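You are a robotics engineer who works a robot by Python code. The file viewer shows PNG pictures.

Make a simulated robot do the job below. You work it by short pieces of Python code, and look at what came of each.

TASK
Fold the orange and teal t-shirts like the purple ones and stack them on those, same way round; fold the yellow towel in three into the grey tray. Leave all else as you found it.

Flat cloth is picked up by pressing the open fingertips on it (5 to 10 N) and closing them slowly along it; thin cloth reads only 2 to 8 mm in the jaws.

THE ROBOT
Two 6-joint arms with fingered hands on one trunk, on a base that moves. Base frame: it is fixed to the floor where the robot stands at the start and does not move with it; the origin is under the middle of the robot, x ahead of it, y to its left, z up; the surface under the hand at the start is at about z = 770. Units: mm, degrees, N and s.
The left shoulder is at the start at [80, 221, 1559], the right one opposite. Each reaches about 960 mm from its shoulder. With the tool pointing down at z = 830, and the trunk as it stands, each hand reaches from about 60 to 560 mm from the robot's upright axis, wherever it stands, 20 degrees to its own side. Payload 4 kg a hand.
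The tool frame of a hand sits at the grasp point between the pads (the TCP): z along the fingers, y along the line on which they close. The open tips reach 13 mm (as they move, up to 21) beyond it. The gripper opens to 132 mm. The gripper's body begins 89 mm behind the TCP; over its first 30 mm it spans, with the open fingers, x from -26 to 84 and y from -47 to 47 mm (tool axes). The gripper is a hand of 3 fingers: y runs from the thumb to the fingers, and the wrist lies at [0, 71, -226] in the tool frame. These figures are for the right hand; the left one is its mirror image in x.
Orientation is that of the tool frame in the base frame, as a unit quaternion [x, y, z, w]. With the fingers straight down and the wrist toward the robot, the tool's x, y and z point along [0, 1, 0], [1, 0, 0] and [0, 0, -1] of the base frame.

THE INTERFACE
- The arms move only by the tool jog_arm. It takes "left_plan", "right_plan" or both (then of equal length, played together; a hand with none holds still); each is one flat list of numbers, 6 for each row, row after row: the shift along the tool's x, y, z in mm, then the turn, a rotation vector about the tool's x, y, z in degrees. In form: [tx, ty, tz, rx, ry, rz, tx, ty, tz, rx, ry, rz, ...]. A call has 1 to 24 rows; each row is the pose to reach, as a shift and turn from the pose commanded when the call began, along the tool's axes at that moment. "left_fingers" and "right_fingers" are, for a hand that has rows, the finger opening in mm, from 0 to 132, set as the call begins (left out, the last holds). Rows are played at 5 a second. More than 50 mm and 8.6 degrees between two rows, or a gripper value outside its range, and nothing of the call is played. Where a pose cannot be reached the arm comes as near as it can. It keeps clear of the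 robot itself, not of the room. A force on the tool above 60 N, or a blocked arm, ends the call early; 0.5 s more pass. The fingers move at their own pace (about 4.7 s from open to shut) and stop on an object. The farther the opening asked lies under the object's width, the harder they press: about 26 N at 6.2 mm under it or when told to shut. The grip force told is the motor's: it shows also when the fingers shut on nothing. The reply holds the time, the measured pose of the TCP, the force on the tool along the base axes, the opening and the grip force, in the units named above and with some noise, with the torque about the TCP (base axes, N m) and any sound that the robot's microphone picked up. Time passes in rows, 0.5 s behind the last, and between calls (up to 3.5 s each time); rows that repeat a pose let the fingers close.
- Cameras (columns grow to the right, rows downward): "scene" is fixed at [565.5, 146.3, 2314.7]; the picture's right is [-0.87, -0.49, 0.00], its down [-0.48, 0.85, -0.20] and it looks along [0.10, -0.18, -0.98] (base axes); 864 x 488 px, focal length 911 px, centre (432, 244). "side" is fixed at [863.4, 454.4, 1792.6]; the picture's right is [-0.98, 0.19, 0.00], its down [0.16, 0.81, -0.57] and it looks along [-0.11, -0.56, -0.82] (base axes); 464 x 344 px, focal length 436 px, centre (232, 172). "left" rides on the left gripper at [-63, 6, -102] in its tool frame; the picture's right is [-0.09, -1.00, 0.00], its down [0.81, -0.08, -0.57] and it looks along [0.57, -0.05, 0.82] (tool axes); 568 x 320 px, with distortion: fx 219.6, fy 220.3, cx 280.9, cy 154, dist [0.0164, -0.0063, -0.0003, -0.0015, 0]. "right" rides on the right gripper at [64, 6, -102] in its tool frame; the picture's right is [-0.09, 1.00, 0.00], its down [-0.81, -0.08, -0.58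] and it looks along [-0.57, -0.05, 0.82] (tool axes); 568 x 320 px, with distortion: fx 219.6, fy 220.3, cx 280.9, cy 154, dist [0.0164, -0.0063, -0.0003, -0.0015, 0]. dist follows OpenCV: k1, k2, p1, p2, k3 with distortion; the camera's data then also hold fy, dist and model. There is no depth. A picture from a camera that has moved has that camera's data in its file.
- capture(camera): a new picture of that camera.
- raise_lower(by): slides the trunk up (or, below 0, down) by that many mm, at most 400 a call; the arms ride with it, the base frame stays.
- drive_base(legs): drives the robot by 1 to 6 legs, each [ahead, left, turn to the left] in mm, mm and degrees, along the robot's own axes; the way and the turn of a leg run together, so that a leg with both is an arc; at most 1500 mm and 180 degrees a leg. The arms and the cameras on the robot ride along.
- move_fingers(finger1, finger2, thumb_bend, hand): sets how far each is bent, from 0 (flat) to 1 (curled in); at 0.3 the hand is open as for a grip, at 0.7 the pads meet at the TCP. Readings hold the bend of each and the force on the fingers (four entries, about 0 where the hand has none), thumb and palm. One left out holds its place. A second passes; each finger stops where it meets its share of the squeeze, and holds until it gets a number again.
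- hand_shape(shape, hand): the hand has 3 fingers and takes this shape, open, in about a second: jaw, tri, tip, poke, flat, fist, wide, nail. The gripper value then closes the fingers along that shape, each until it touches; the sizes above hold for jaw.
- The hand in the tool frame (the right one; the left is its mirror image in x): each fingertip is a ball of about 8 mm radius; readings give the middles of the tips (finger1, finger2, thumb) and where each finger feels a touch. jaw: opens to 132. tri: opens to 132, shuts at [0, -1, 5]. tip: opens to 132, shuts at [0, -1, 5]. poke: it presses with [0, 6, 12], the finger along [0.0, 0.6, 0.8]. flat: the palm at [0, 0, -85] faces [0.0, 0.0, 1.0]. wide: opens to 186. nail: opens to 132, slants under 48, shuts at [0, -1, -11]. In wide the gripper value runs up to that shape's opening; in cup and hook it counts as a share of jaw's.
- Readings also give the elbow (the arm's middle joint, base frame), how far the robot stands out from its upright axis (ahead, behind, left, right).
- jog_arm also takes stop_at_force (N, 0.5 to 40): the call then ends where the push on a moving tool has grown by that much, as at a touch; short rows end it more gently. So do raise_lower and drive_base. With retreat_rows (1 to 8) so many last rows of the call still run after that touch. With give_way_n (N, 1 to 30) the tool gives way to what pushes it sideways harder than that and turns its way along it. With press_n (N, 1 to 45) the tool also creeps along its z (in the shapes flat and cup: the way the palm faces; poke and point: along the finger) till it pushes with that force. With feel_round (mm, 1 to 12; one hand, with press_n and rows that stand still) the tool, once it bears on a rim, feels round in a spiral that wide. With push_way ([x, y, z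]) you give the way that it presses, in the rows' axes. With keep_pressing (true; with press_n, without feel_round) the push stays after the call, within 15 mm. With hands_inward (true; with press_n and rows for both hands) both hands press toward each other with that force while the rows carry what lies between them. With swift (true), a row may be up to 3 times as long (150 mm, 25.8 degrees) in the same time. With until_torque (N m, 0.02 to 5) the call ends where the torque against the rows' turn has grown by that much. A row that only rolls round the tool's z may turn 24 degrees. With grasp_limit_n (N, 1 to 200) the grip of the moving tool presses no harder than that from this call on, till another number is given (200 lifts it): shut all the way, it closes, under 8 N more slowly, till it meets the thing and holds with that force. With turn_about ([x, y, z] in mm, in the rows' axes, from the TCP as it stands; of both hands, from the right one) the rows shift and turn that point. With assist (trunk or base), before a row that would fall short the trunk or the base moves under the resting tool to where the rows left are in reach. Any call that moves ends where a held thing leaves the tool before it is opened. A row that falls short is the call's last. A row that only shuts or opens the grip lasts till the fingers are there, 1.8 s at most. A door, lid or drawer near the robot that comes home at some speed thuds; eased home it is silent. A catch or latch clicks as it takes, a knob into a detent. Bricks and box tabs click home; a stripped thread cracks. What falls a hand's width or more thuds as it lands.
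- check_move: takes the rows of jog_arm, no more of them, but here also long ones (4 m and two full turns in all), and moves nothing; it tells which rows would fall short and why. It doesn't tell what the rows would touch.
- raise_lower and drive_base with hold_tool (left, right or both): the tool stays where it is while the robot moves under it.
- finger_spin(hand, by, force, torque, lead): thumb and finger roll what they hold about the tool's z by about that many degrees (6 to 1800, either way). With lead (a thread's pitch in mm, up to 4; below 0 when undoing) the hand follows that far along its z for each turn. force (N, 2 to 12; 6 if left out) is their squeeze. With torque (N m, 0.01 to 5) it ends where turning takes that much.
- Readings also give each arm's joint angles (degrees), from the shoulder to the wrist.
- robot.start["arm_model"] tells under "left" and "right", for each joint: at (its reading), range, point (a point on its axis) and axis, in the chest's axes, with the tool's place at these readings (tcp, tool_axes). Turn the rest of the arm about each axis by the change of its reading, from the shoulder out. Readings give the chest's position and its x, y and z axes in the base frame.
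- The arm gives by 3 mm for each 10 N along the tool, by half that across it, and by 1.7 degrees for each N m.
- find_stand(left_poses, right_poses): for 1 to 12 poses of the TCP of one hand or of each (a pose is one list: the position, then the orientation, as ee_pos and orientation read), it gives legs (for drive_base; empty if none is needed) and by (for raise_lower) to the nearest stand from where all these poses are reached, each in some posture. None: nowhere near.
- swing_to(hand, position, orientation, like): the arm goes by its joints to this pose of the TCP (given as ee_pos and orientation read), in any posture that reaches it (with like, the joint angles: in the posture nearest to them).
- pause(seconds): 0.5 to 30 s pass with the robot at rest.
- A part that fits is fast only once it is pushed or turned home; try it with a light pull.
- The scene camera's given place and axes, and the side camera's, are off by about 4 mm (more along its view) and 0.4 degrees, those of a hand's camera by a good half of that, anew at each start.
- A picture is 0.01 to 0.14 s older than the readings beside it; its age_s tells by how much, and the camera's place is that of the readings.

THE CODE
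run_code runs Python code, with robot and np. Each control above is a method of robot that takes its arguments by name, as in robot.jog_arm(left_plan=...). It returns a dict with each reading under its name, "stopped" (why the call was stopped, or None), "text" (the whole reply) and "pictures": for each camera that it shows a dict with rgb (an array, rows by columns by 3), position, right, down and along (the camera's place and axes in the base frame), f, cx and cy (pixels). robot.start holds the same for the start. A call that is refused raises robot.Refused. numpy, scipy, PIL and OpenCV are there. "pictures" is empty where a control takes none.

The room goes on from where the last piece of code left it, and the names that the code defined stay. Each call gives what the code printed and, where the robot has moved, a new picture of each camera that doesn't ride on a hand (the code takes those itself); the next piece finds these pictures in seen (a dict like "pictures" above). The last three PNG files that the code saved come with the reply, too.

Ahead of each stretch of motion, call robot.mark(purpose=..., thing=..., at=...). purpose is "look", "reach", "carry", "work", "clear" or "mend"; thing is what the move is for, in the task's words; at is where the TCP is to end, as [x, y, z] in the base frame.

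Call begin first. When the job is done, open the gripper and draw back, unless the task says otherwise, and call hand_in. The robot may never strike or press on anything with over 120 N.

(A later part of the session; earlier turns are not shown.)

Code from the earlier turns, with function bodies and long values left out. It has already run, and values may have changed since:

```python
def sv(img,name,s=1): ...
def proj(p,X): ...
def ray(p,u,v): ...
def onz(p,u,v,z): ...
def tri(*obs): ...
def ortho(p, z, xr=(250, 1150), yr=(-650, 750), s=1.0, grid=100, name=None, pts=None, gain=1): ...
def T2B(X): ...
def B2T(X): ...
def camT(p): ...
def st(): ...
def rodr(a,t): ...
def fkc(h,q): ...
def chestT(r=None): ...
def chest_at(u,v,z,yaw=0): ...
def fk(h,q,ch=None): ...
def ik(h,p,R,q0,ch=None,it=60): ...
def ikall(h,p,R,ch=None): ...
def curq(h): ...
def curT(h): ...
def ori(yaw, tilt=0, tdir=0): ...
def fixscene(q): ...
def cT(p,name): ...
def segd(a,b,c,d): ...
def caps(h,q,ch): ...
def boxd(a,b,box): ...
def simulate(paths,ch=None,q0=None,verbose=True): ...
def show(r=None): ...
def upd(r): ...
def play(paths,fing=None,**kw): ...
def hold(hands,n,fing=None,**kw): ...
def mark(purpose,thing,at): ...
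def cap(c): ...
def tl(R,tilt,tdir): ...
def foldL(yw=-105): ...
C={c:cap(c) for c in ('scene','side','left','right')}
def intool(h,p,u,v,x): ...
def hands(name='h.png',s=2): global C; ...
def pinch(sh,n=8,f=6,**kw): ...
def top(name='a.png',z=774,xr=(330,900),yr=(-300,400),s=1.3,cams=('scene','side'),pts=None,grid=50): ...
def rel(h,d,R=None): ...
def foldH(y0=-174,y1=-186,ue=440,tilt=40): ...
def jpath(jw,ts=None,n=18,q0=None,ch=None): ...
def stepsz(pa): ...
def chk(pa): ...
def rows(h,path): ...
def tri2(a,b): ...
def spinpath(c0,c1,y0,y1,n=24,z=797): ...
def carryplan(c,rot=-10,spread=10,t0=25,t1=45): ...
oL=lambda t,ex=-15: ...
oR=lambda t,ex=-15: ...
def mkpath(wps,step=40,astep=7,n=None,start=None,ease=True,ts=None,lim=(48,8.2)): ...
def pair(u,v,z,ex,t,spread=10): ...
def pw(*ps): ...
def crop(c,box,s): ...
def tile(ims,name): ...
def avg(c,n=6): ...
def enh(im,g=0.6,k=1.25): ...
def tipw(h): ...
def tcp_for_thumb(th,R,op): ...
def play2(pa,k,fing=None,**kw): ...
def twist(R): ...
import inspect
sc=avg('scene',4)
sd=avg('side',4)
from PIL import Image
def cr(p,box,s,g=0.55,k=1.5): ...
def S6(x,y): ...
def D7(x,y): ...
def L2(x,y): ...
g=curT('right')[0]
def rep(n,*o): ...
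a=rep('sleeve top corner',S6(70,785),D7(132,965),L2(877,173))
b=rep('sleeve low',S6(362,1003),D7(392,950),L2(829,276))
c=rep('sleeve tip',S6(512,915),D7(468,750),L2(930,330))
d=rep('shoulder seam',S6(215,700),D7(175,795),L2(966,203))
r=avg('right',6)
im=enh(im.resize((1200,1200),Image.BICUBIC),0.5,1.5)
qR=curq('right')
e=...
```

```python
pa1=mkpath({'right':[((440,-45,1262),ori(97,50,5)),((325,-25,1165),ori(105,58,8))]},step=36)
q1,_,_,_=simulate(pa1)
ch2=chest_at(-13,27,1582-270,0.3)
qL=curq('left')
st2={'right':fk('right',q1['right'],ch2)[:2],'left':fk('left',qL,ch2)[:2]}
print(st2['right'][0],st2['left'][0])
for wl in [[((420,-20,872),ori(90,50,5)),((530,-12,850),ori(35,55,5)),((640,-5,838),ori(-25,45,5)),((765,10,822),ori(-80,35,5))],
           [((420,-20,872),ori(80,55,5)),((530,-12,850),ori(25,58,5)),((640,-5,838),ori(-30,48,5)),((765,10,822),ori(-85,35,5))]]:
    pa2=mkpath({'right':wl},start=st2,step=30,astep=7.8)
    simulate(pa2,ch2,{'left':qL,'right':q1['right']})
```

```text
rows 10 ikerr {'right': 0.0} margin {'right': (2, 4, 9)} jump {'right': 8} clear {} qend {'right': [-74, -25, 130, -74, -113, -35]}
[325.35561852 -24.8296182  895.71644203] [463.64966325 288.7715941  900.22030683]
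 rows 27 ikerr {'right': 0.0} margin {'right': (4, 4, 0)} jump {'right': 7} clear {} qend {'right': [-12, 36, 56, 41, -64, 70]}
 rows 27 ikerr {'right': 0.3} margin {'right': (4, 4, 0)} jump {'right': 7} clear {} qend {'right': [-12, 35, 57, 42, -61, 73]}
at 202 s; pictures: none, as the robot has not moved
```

```python
mark('carry','teal t-shirt',(765,10,822))
if chk(pa1):
    play(pa1)
    upd(robot.raise_lower(by=-270))
show(); hands()
sv(C['scene']['rgb'],'a.png',1.5)
```

```text
every row is in reach
left T [466.8 288.2 897.8] z [ 0.34  0.01 -0.94] yaw 109 F [-0.3 -0.   0.7] gap 40.1 grip 0.0 ff [0.0, 0.0, 0.0, 0.0, 0.0, 0.0] tips [[-11.7, 27.6, 5.0], [12.5, 28.0, 4.6], [-0.2, -28.7, 4.7]] q [19, -3, 128, 47, -100, 103]
right T [324.4 -26.1 894.9] z [ 0.84  0.12 -0.53] yaw 102 F [ 0.8  1.1 -4. ] gap 0.0 grip 26.0 ff [0.0, 0.1, 0.0, 0.1, 0.1, 0.0] tips [[12.0, 1.7, 4.8], [-12.2, -1.7, 4.4], [-0.5, -0.7, 2.1]] q [-75, -25, 130, -74, -114, -35]
t 208.8 chest [ -14.   26. 1312.] head 0.3000000000000007 stopped None
at 209 s; pictures: scene, side, h.png, a.png
```

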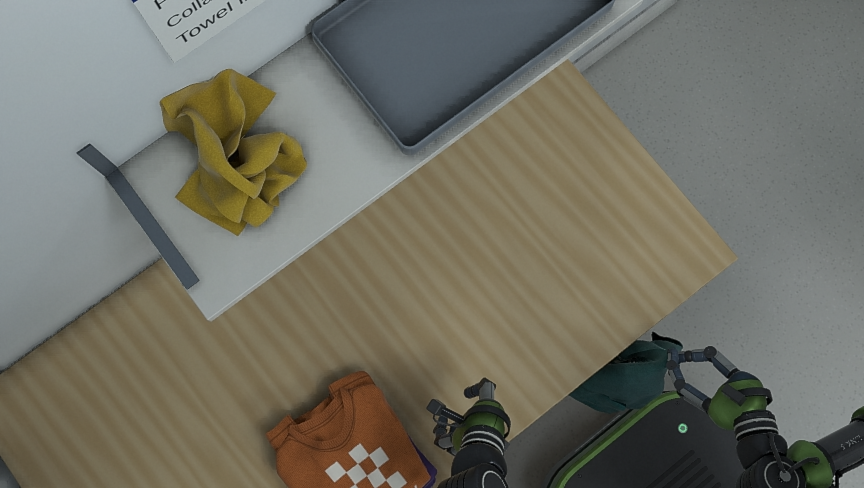

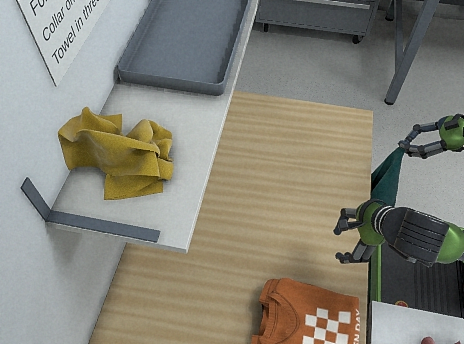

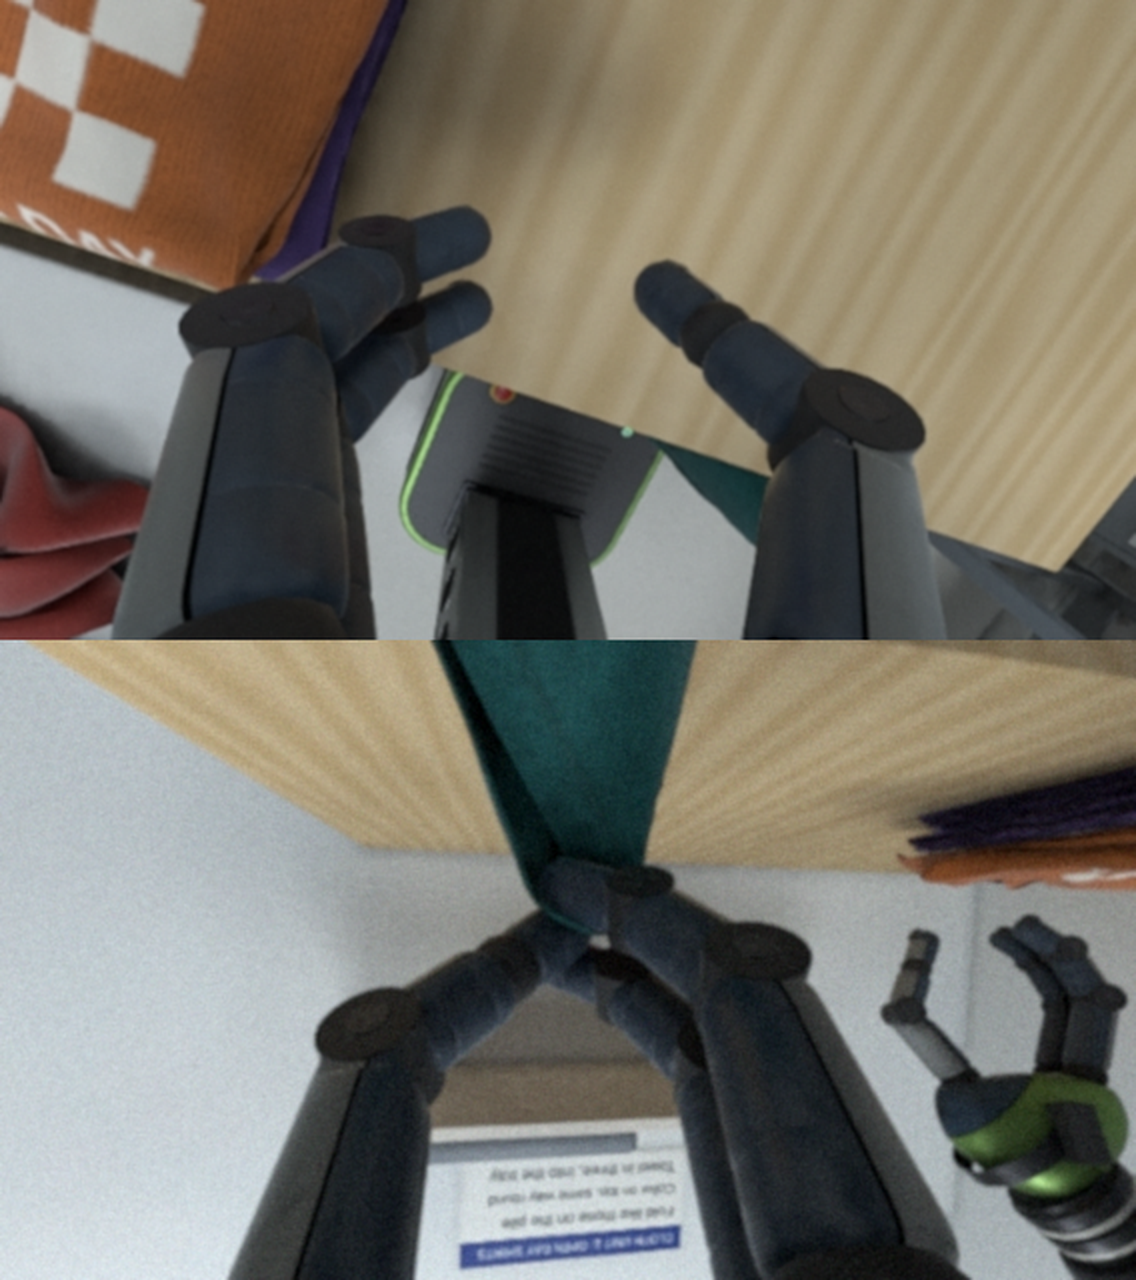

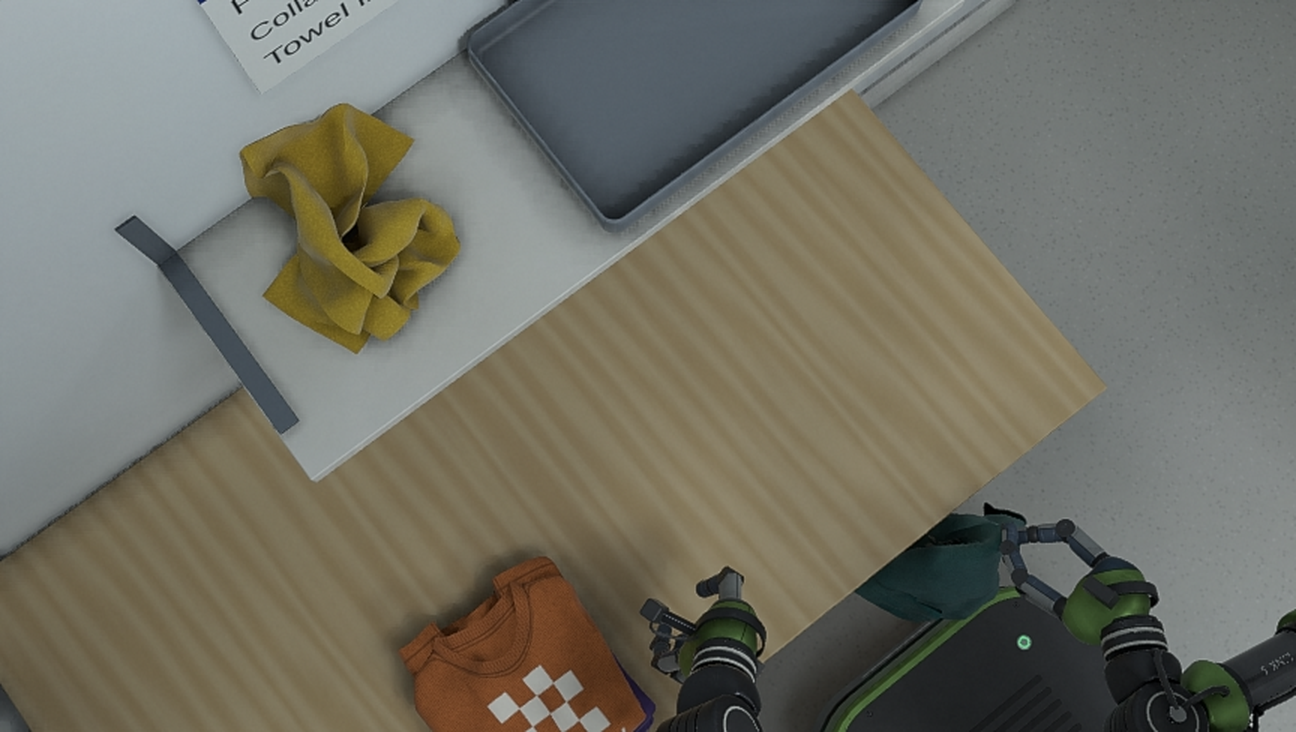

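```python
pa2=mkpath({'right':[((425,-20,885),ori(72,52,5)),((535,-12,865),ori(25,50,5)),((645,-5,845),ori(-22,43,5)),((765,8,825),ori(-62,36,5))]},n=24,step=30,astep=7.8,lim=(48,8.45))
print(len(pa2['right']),stepsz(pa2)); simulate(pa2)
if len(pa2['right'])<=24 and chk(pa2):
    play(pa2)
    show(); hands(); top('a.png',z=790,xr=(300,900),yr=(-300,400),s=1.3)
```

```text
24 {'right': (24, np.float64(7.4), 'minz', 825)}
 rows 24 ikerr {'right': 0.0} margin {'right': (3, 4, 0)} jump {'right': 7} clear {} qend {'right': [-12, 40, 52, 36, -73, 57]}
every row is in reach
left T [466.8 288.7 897.2] z [ 0.34  0.01 -0.94] yaw 109 F [-0.2  0.   0.5] gap 40.1 grip 0.0 ff [0.0, 0.0, 0.0, 0.0, 0.0, 0.0] tips [[-11.7, 27.6, 5.0], [12.5, 28.0, 4.6], [-0.2, -28.7, 4.7]] q [19, -3, 128, 47, -100, 103]
right T [765.6   9.1 827.1] z [ 0.59  0.05 -0.81] yaw -66 F [ 0.4  0.8 -2.4] gap 0.0 grip 25.7 ff [0.0, 0.0, 0.1, 0.0, 0.0, 0.1] tips [[11.4, 3.2, 4.3], [-12.2, -1.7, 4.4], [-0.5, -0.7, 2.1]] q [-12, 38, 56, 35, -74, 58]
t 218.3 chest [ -12.   27. 1312.] head 0.3000000000000007 stopped None
at 218 s; pictures: scene, side, h.png, a.png
```

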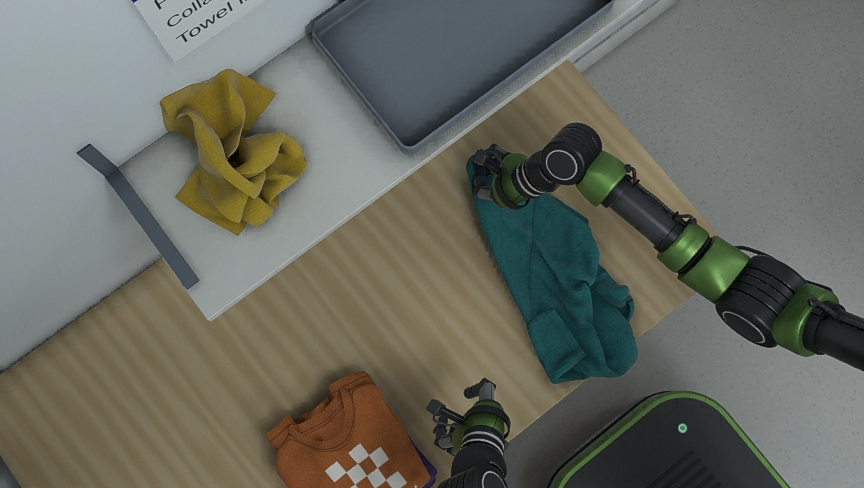

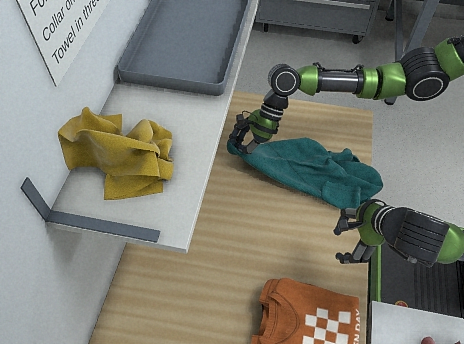

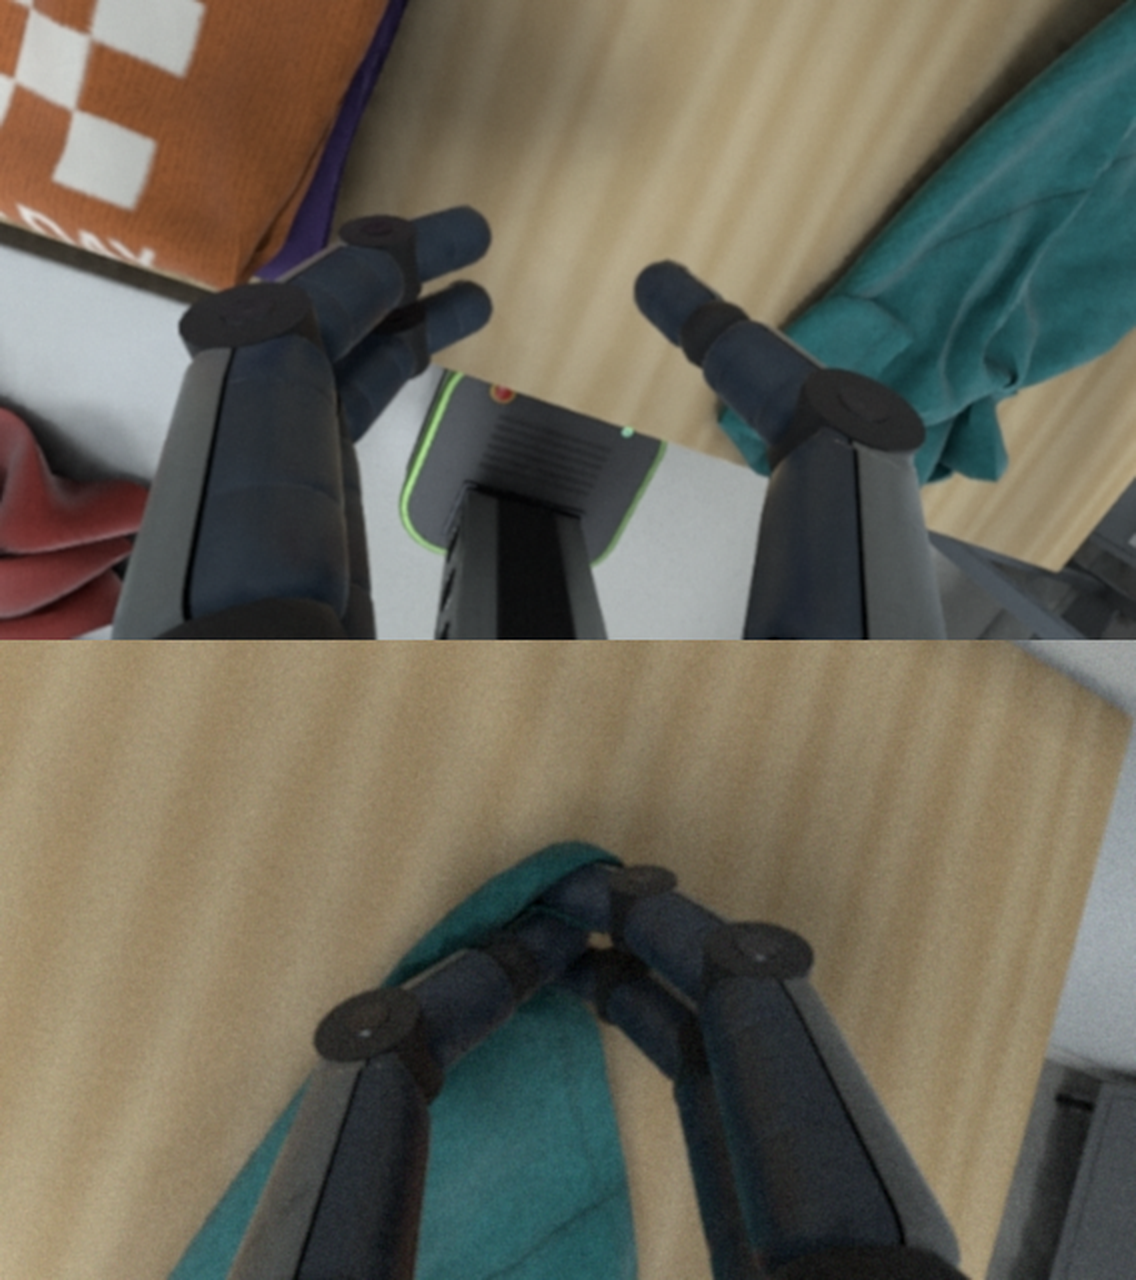

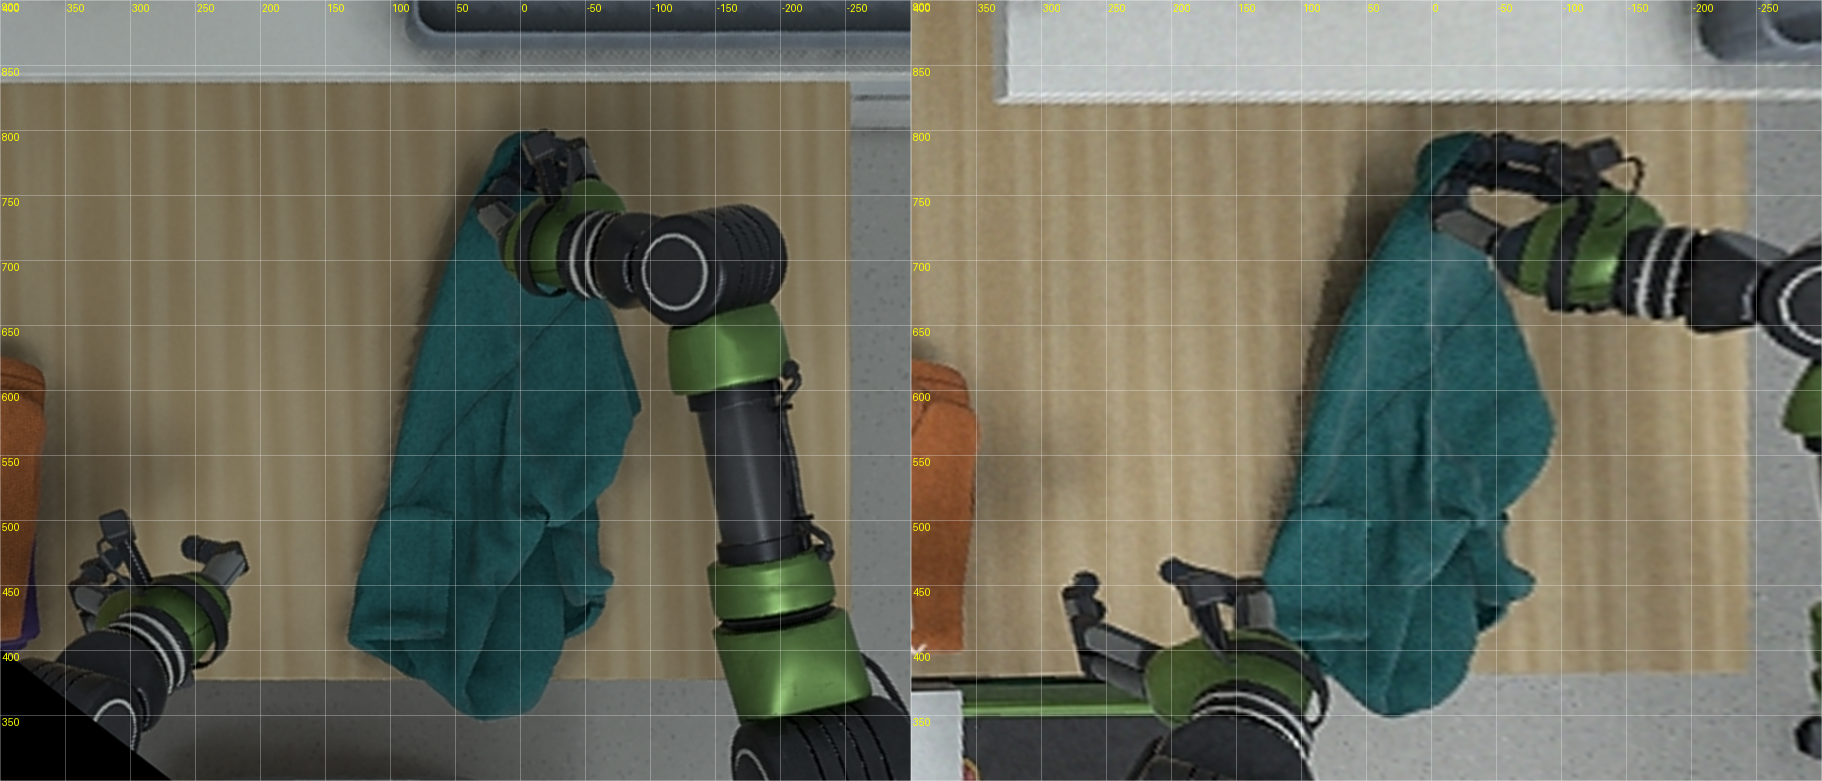

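```python
pa=mkpath({'right':[((768,0,826),ori(-66,36,5)),((768,-30,842),ori(-75,33,8)),((745,-120,870),ori(-100,28,30)),((690,-185,880),ori(-130,25,70))],
           'left':[rel('left',(2,-2,1)),rel('left',(20,-20,5)),((540,200,915),ori(110,18,0)),((590,130,915),ori(112,15,-10))]},ts=[3,3,5,5],n=17)
print(stepsz(pa)); simulate(pa)
mark('clear','teal t-shirt',(690,-185,880))
if chk(pa):
    play(pa,fing={'right':50,'left':40})
    show(); hands(); top('a.png',z=790,xr=(300,900),yr=(-300,400),s=1.3)
```

```text
{'right': (22, np.float64(7.9), 'minz', 826), 'left': (20, np.float64(1.0), 'minz', 897)}
 rows 17 ikerr {'right': 0.2, 'left': 0.3} margin {'right': (37, 4, 13), 'left': (15, 4, 0)} jump {'right': 7, 'left': 3} clear {} qend {'right': [14, 31, 73, 59, -78, 122], 'left': [-6, 17, 107, 36, -88, 123]}
every row is in reach
left T [589.7 128.3 915.3] z [ 0.25 -0.04 -0.97] yaw 111 F [ 0.   0.  -0.1] gap 40.1 grip 0.1 ff [0.1, 0.0, 0.0, 0.0, 0.0, 0.0] tips [[-11.7, 27.6, 5.0], [12.5, 28.0, 4.6], [-0.2, -28.7, 4.7]] q [-6, 16, 109, 36, -88, 124]
right T [ 690.2 -186.   879.2] z [ 0.15  0.4  -0.9 ] yaw -132 F [ 0.2  0.6 -0.5] gap 50.3 grip 0.1 ff [0.0, 0.0, 0.0, 0.1, 0.0, 0.0] tips [[11.9, 33.1, 5.4], [-11.4, 32.3, 5.0], [-0.8, -34.0, 3.8]] q [14, 30, 75, 59, -78, 122]
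t 222.4 chest [ -12.   25. 1312.] head 0.3000000000000007 stopped None
at 222 s; pictures: scene, side, h.png, a.png
```

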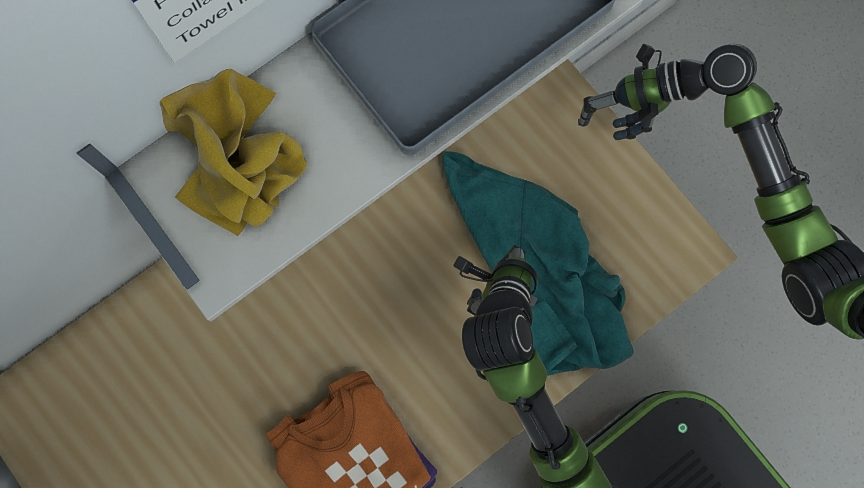

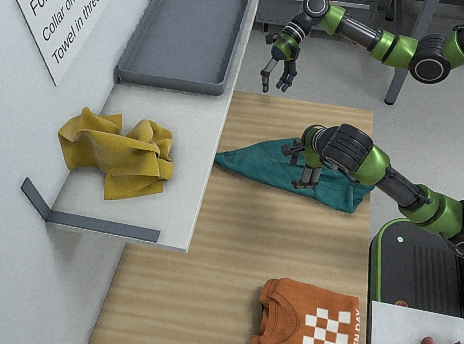

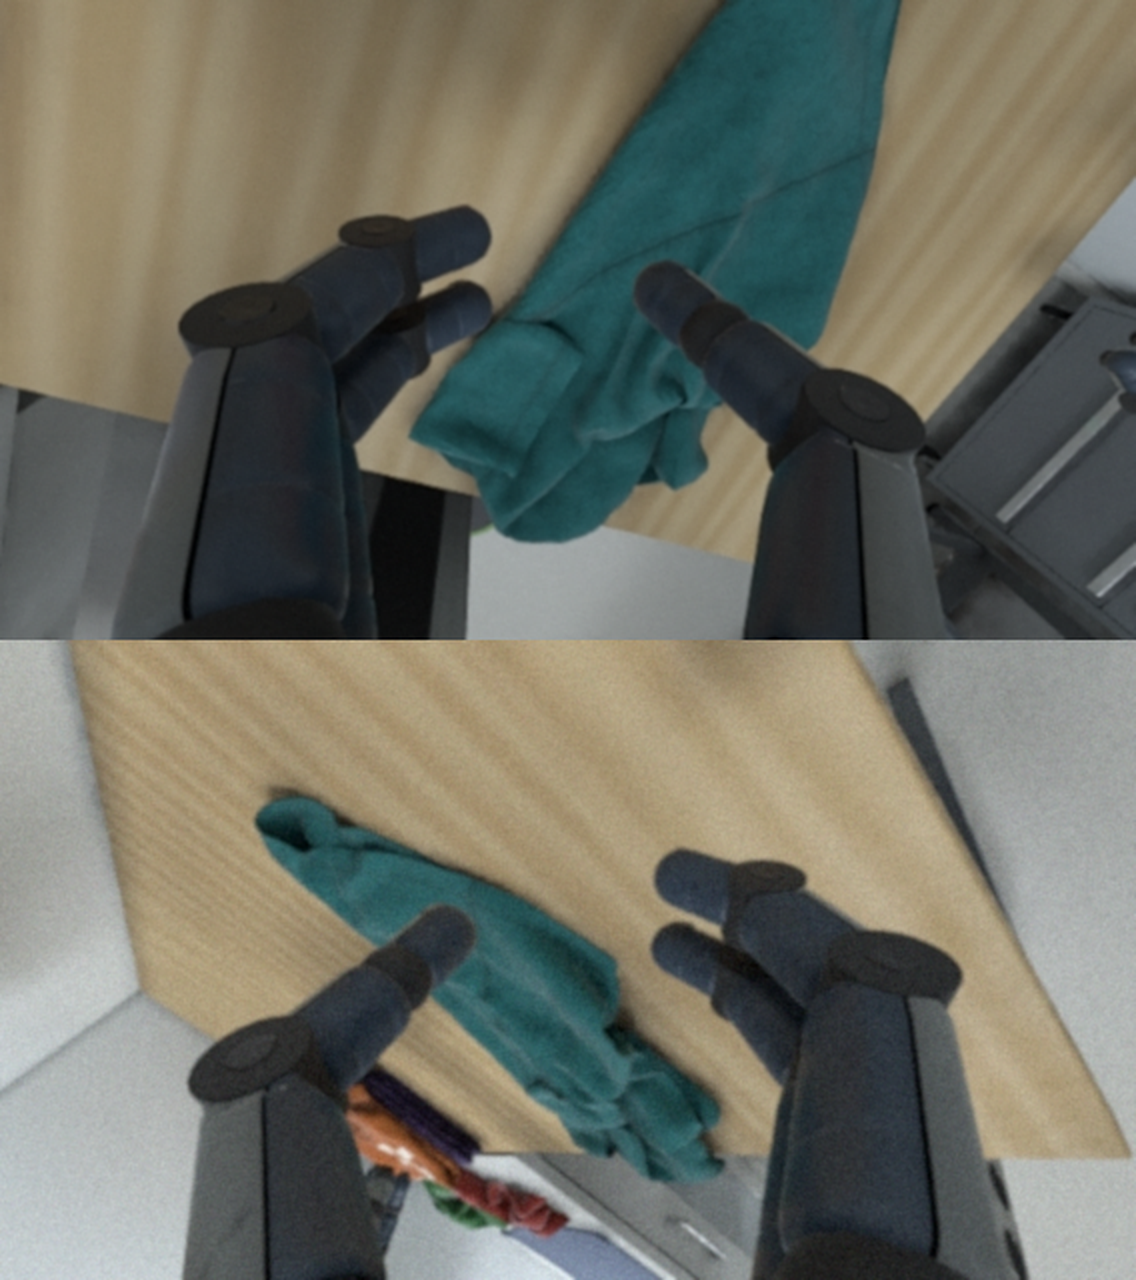

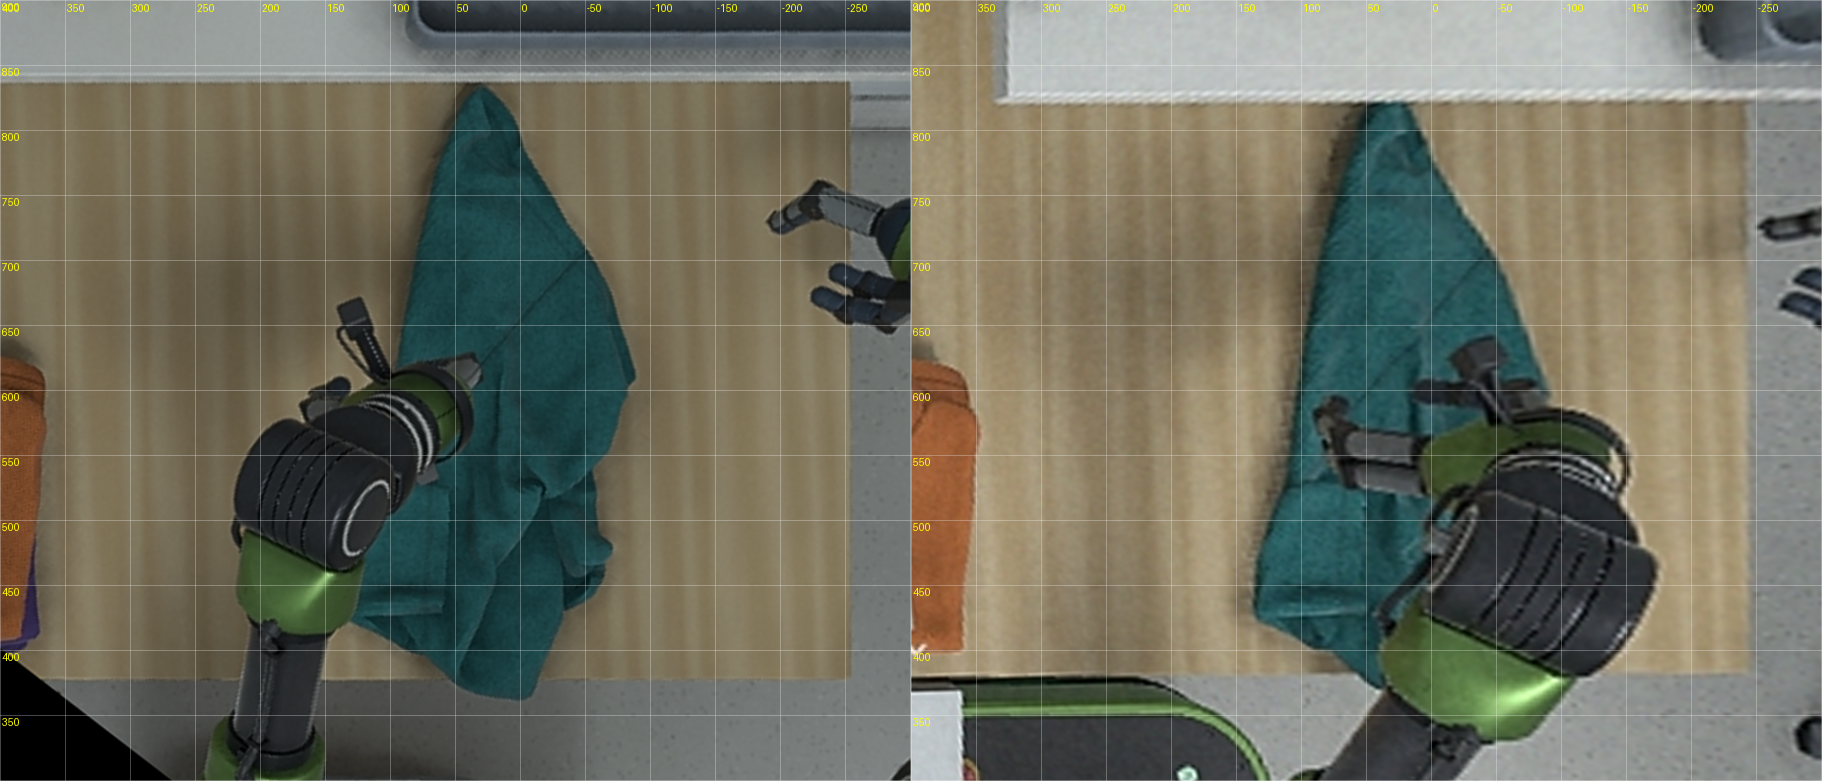

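```python
r=avg('right',10); l=avg('left',4); sc=avg('scene',4)
im=Image.fromarray(r['rgb']).crop((110,60,380,280)); enh(im.resize((270*6,220*6),Image.BICUBIC),0.55,1.55).save('a.png')
im=Image.fromarray(sc['rgb']).crop((430,135,650,385)); enh(im.resize((220*5,250*5),Image.BICUBIC),0.55,1.6).save('b.png')
print(r['position'],l['position'])
print(tri((sc,524,181),(l,875/2,151/2)))
```

```text
[ 721.33448661 -269.47404036  960.8       ] [ 619.74270647  162.57683652 1027.3       ]
(array([707.5, -52.2, 777.3]), [1.5, 1.5])
at 222 s; pictures: a.png, b.png
```

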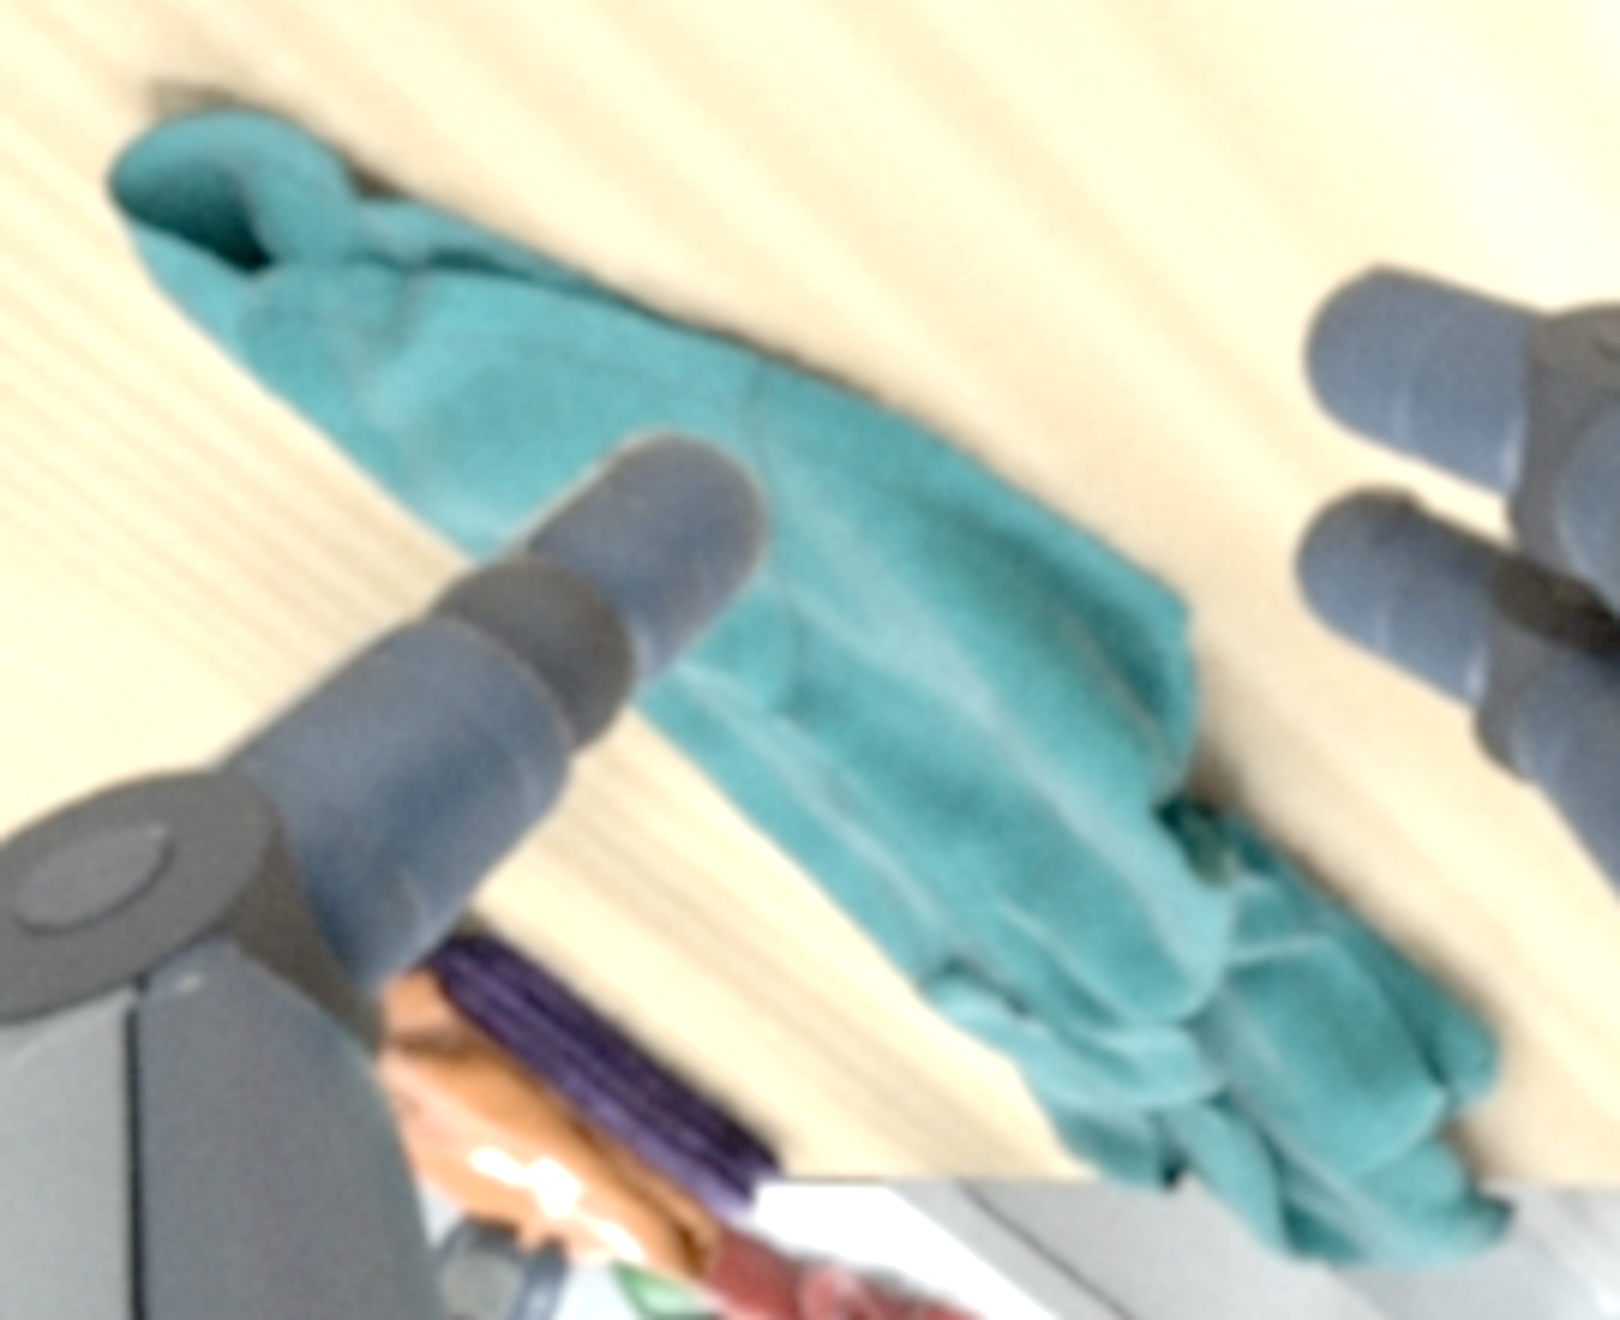

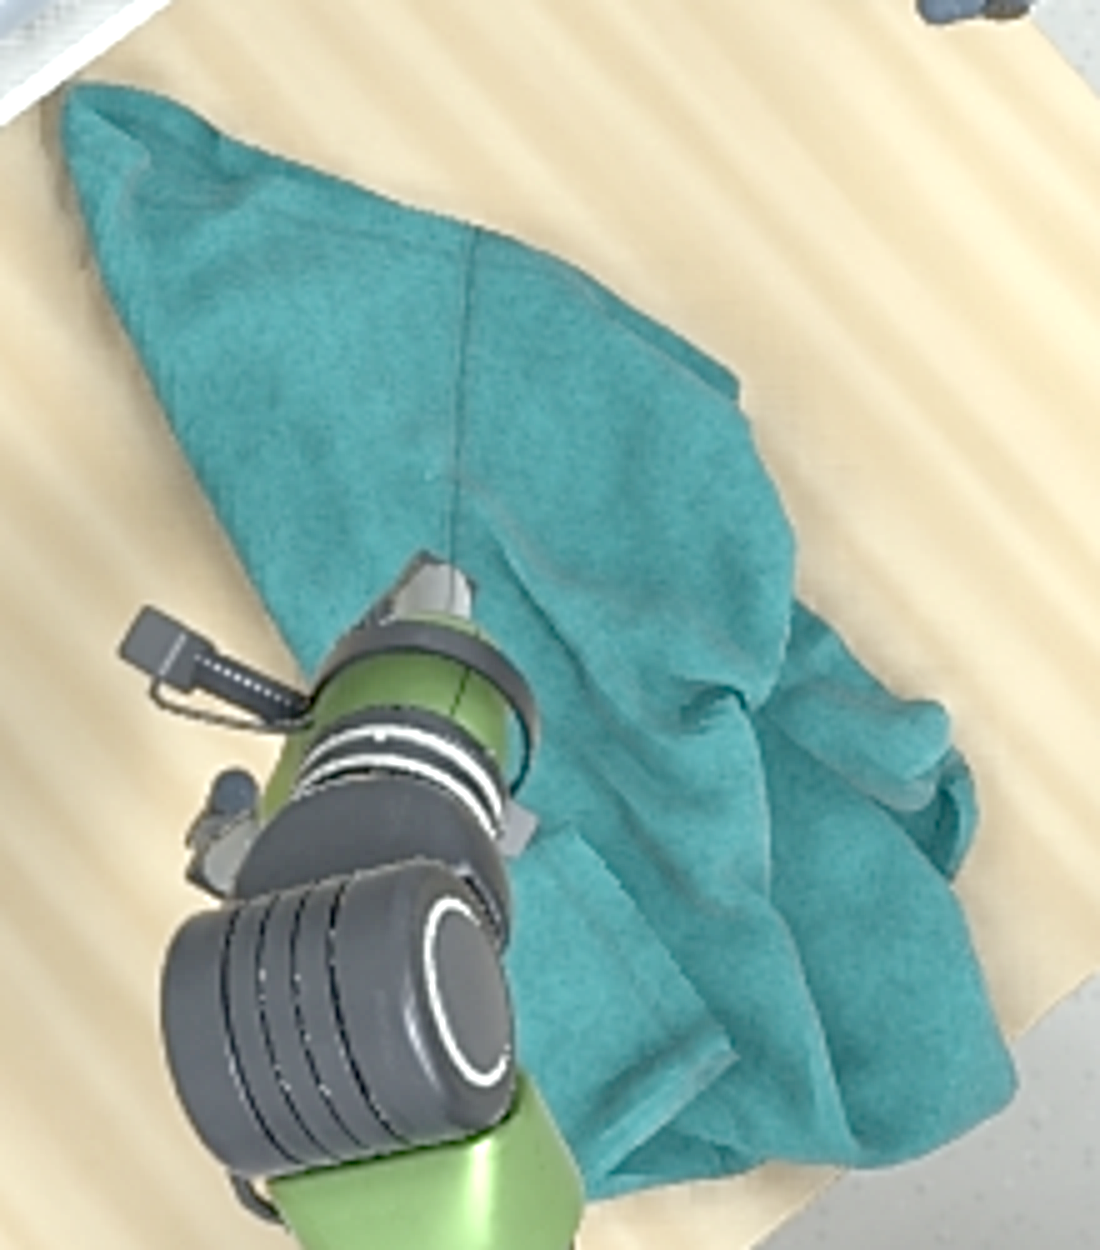

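```python
def R6(x,y): return (r,110+x/6-0.5+1/12,60+y/6-0.5+1/12)
def silh(p):
    a=p['rgb'].astype(float); return (a[...,1]-a[...,0])/(a.sum(-1)+1)
from scipy.ndimage import map_coordinates
def cross_sil(ob,p,zs=np.arange(810,760,-0.5),thr=0.07):
    X=np.array([onz(*ob,z) for z in zs]); uv=proj(p,X); m=map_coordinates(silh(p),[uv[:,1],uv[:,0]],order=1,cval=np.nan)
    i=np.where((m[:-1]<thr)&(m[1:]>=thr))[0]
    return X[i[0]].round(1) if len(i) else None
sd=avg('side',6)
for pt in [(330,258),(410,268),(500,277),(600,300),(680,335),(750,362),(850,398),(950,445),(1060,520),(1180,603)]:
    print(pt,'scene',cross_sil(R6(*pt),sc),'left',cross_sil(R6(*pt),l),'side',cross_sil(R6(*pt),sd))
for pt in [(300,125),(380,195),(480,230),(590,278)]:
    print('low',pt,onz(*R6(*pt),773).round(),onz(*R6(*pt),778).round())
im=Image.fromarray(r['rgb']).crop((150,75,320,180)); enh(im.resize((170*9,105*9),Image.BICUBIC),0.7,1.7).save('a.png')
Image.fromarray(np.hstack([np.array(enh(ortho(p,776,xr=(560,860),yr=(-130,110),s=3,grid=50),0.6,1.5)) for p in (sc,r)])).save('b.png')
```

```text
(330, 258) scene [782.1  -2.6 798. ] left None side [783.7   4.8 793.5]
(410, 268) scene [769.6 -11.4 792.5] left None side [770.8  -5.3 788.5]
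(500, 277) scene [755.7 -22.4 786.5] left [756.7 -14.6 781. ] side [756.2 -18.9 784. ]
(600, 300) scene [738.3 -34.3 782. ] left [738.7 -28.3 777.5] side [738.4 -32.3 780.5]
(680, 335) scene [722.1 -44.2 782. ] left [722.1 -40.5 779. ] side [722.1 -43.  781. ]
(750, 362) scene [708.6 -53.7 782. ] left [708.3 -49.4 778.5] side [708.5 -52.5 781. ]
(850, 398) scene [689.8 -65.2 780. ] left [689.3 -61.8 777. ] side [689.7 -64.  779. ]
(950, 445) scene [669.5 -74.7 778.5] left [668.9 -72.6 776.5] side [669.2 -73.7 777.5]
(1060, 520) scene [643.3 -82.7 779. ] left [643.1 -82.2 778.5] side [643.3 -82.7 779. ]
(1180, 603) scene [614.2 -91.2 779.5] left [614.5 -91.7 780. ] side [614.8 -92.2 780.5]
low (300, 125) [809.   5. 773.] [806.  -2. 778.]
low (380, 195) [788.   5. 773.] [786.  -3. 778.]
low (480, 230) [767. -11. 773.] [766. -18. 778.]
low (590, 278) [744. -26. 773.] [743. -32. 778.]
at 222 s; pictures: a.png, b.png
```

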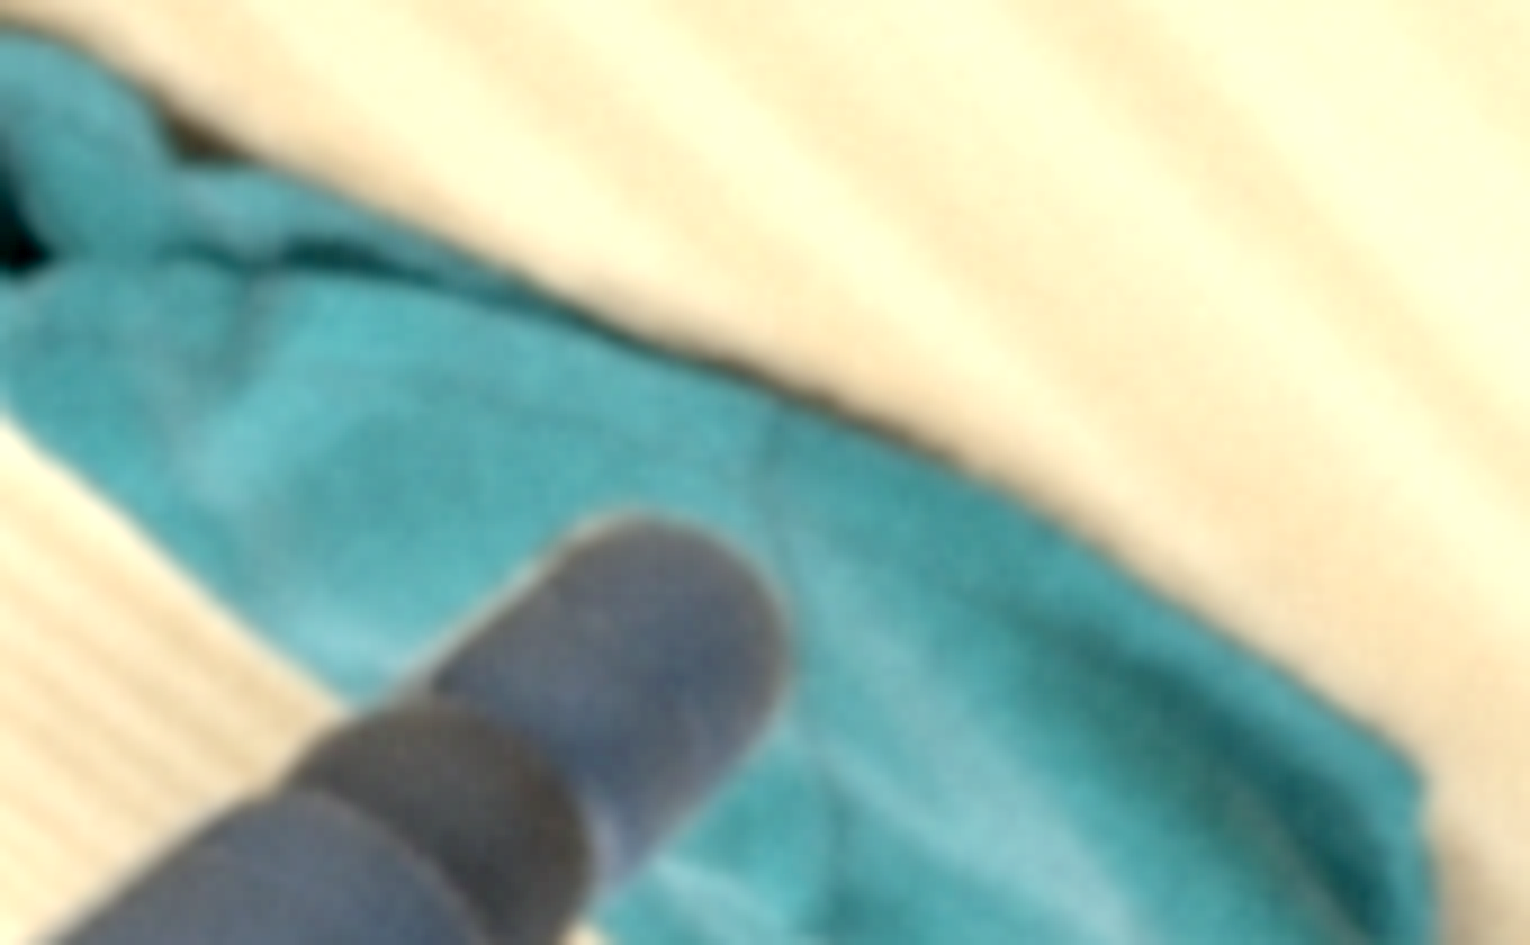

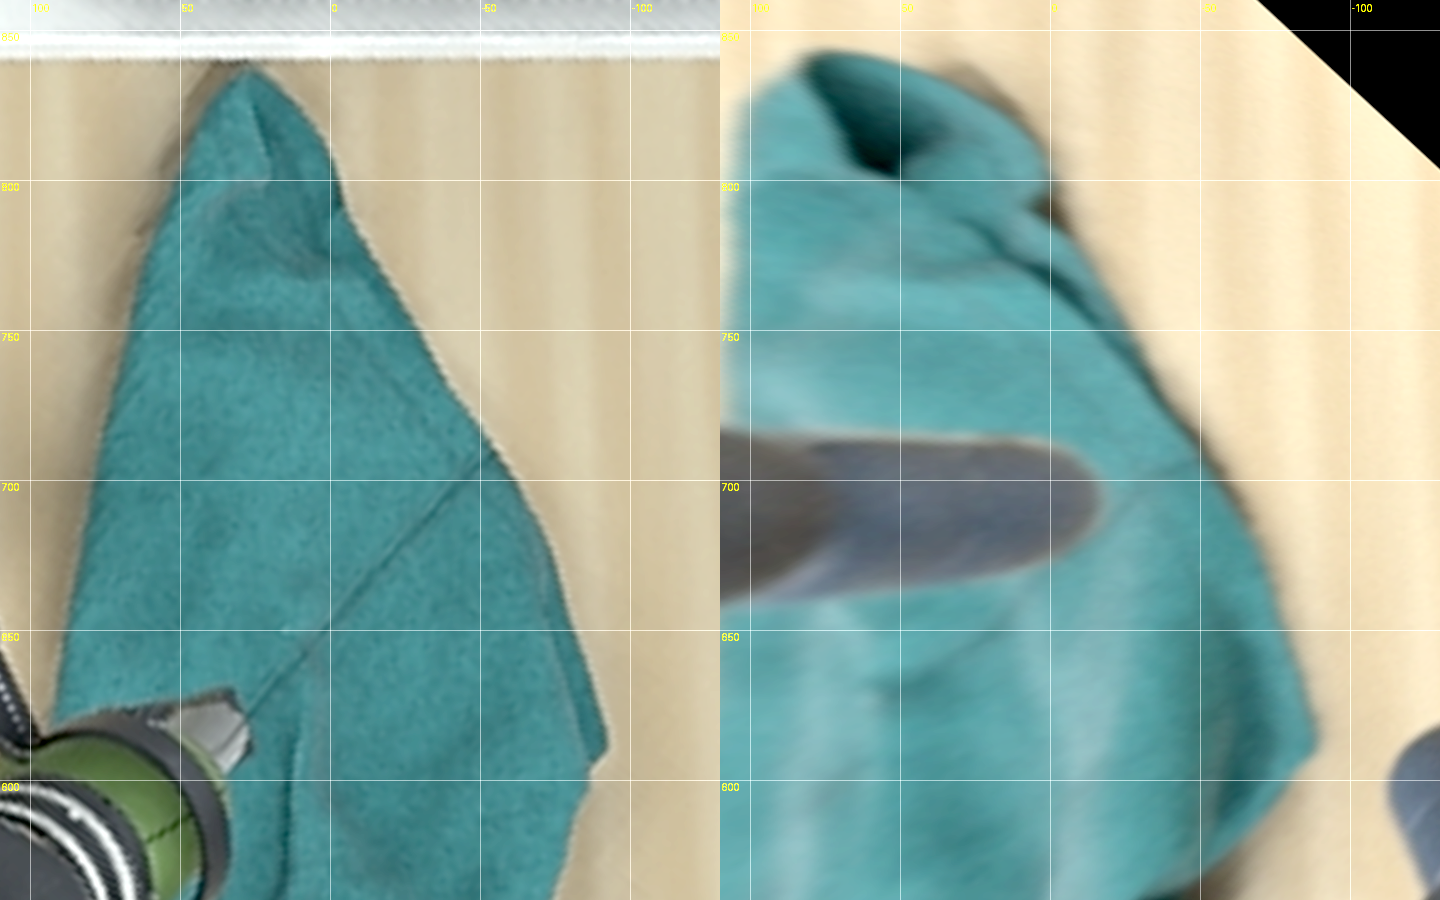

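```python
S=np.array([708,-52,0.]); hin=np.array([np.cos(np.radians(125)),np.sin(np.radians(125)),0]); hal=np.array([-hin[1],hin[0],0])
RL=tl(ori(125,28,125),8,35)
print(twist(RL),RL.round(2))
def tcp_th(th,R,op): return np.array(th,float)-R@np.array([0,-(op/2+8.7),4.5])
th1=S+8*hin+4*hal+[0,0,779.2]; th0=th1-30*hin+[0,0,0.8]
for u0 in (60,100,130):
    ch=chest_at(u0,26,1312,0)
    for th in (th0,th1):
        q,e=ik('left',tcp_th(th,RL,60),RL,curq('left'),ch); print(u0,q.round(),round(e))
```

```text
(127, 29, 110) [[-0.81 -0.56 -0.17]
 [-0.57  0.69  0.46]
 [-0.14  0.46 -0.87]]
60 [-32.  55.  24.  -3. -65. 157.] 0
60 [-31.  45.  45.  -2. -75. 155.] 0
100 [-34.  43.  48.  -3. -77. 158.] 0
100 [-33.  36.  59.  -3. -82. 157.] 0
130 [-35.  37.  58.  -3. -81. 160.] 0
130 [-34.  32.  67.  -3. -85. 159.] 0
at 222 s; pictures: none, as the robot has not moved
```

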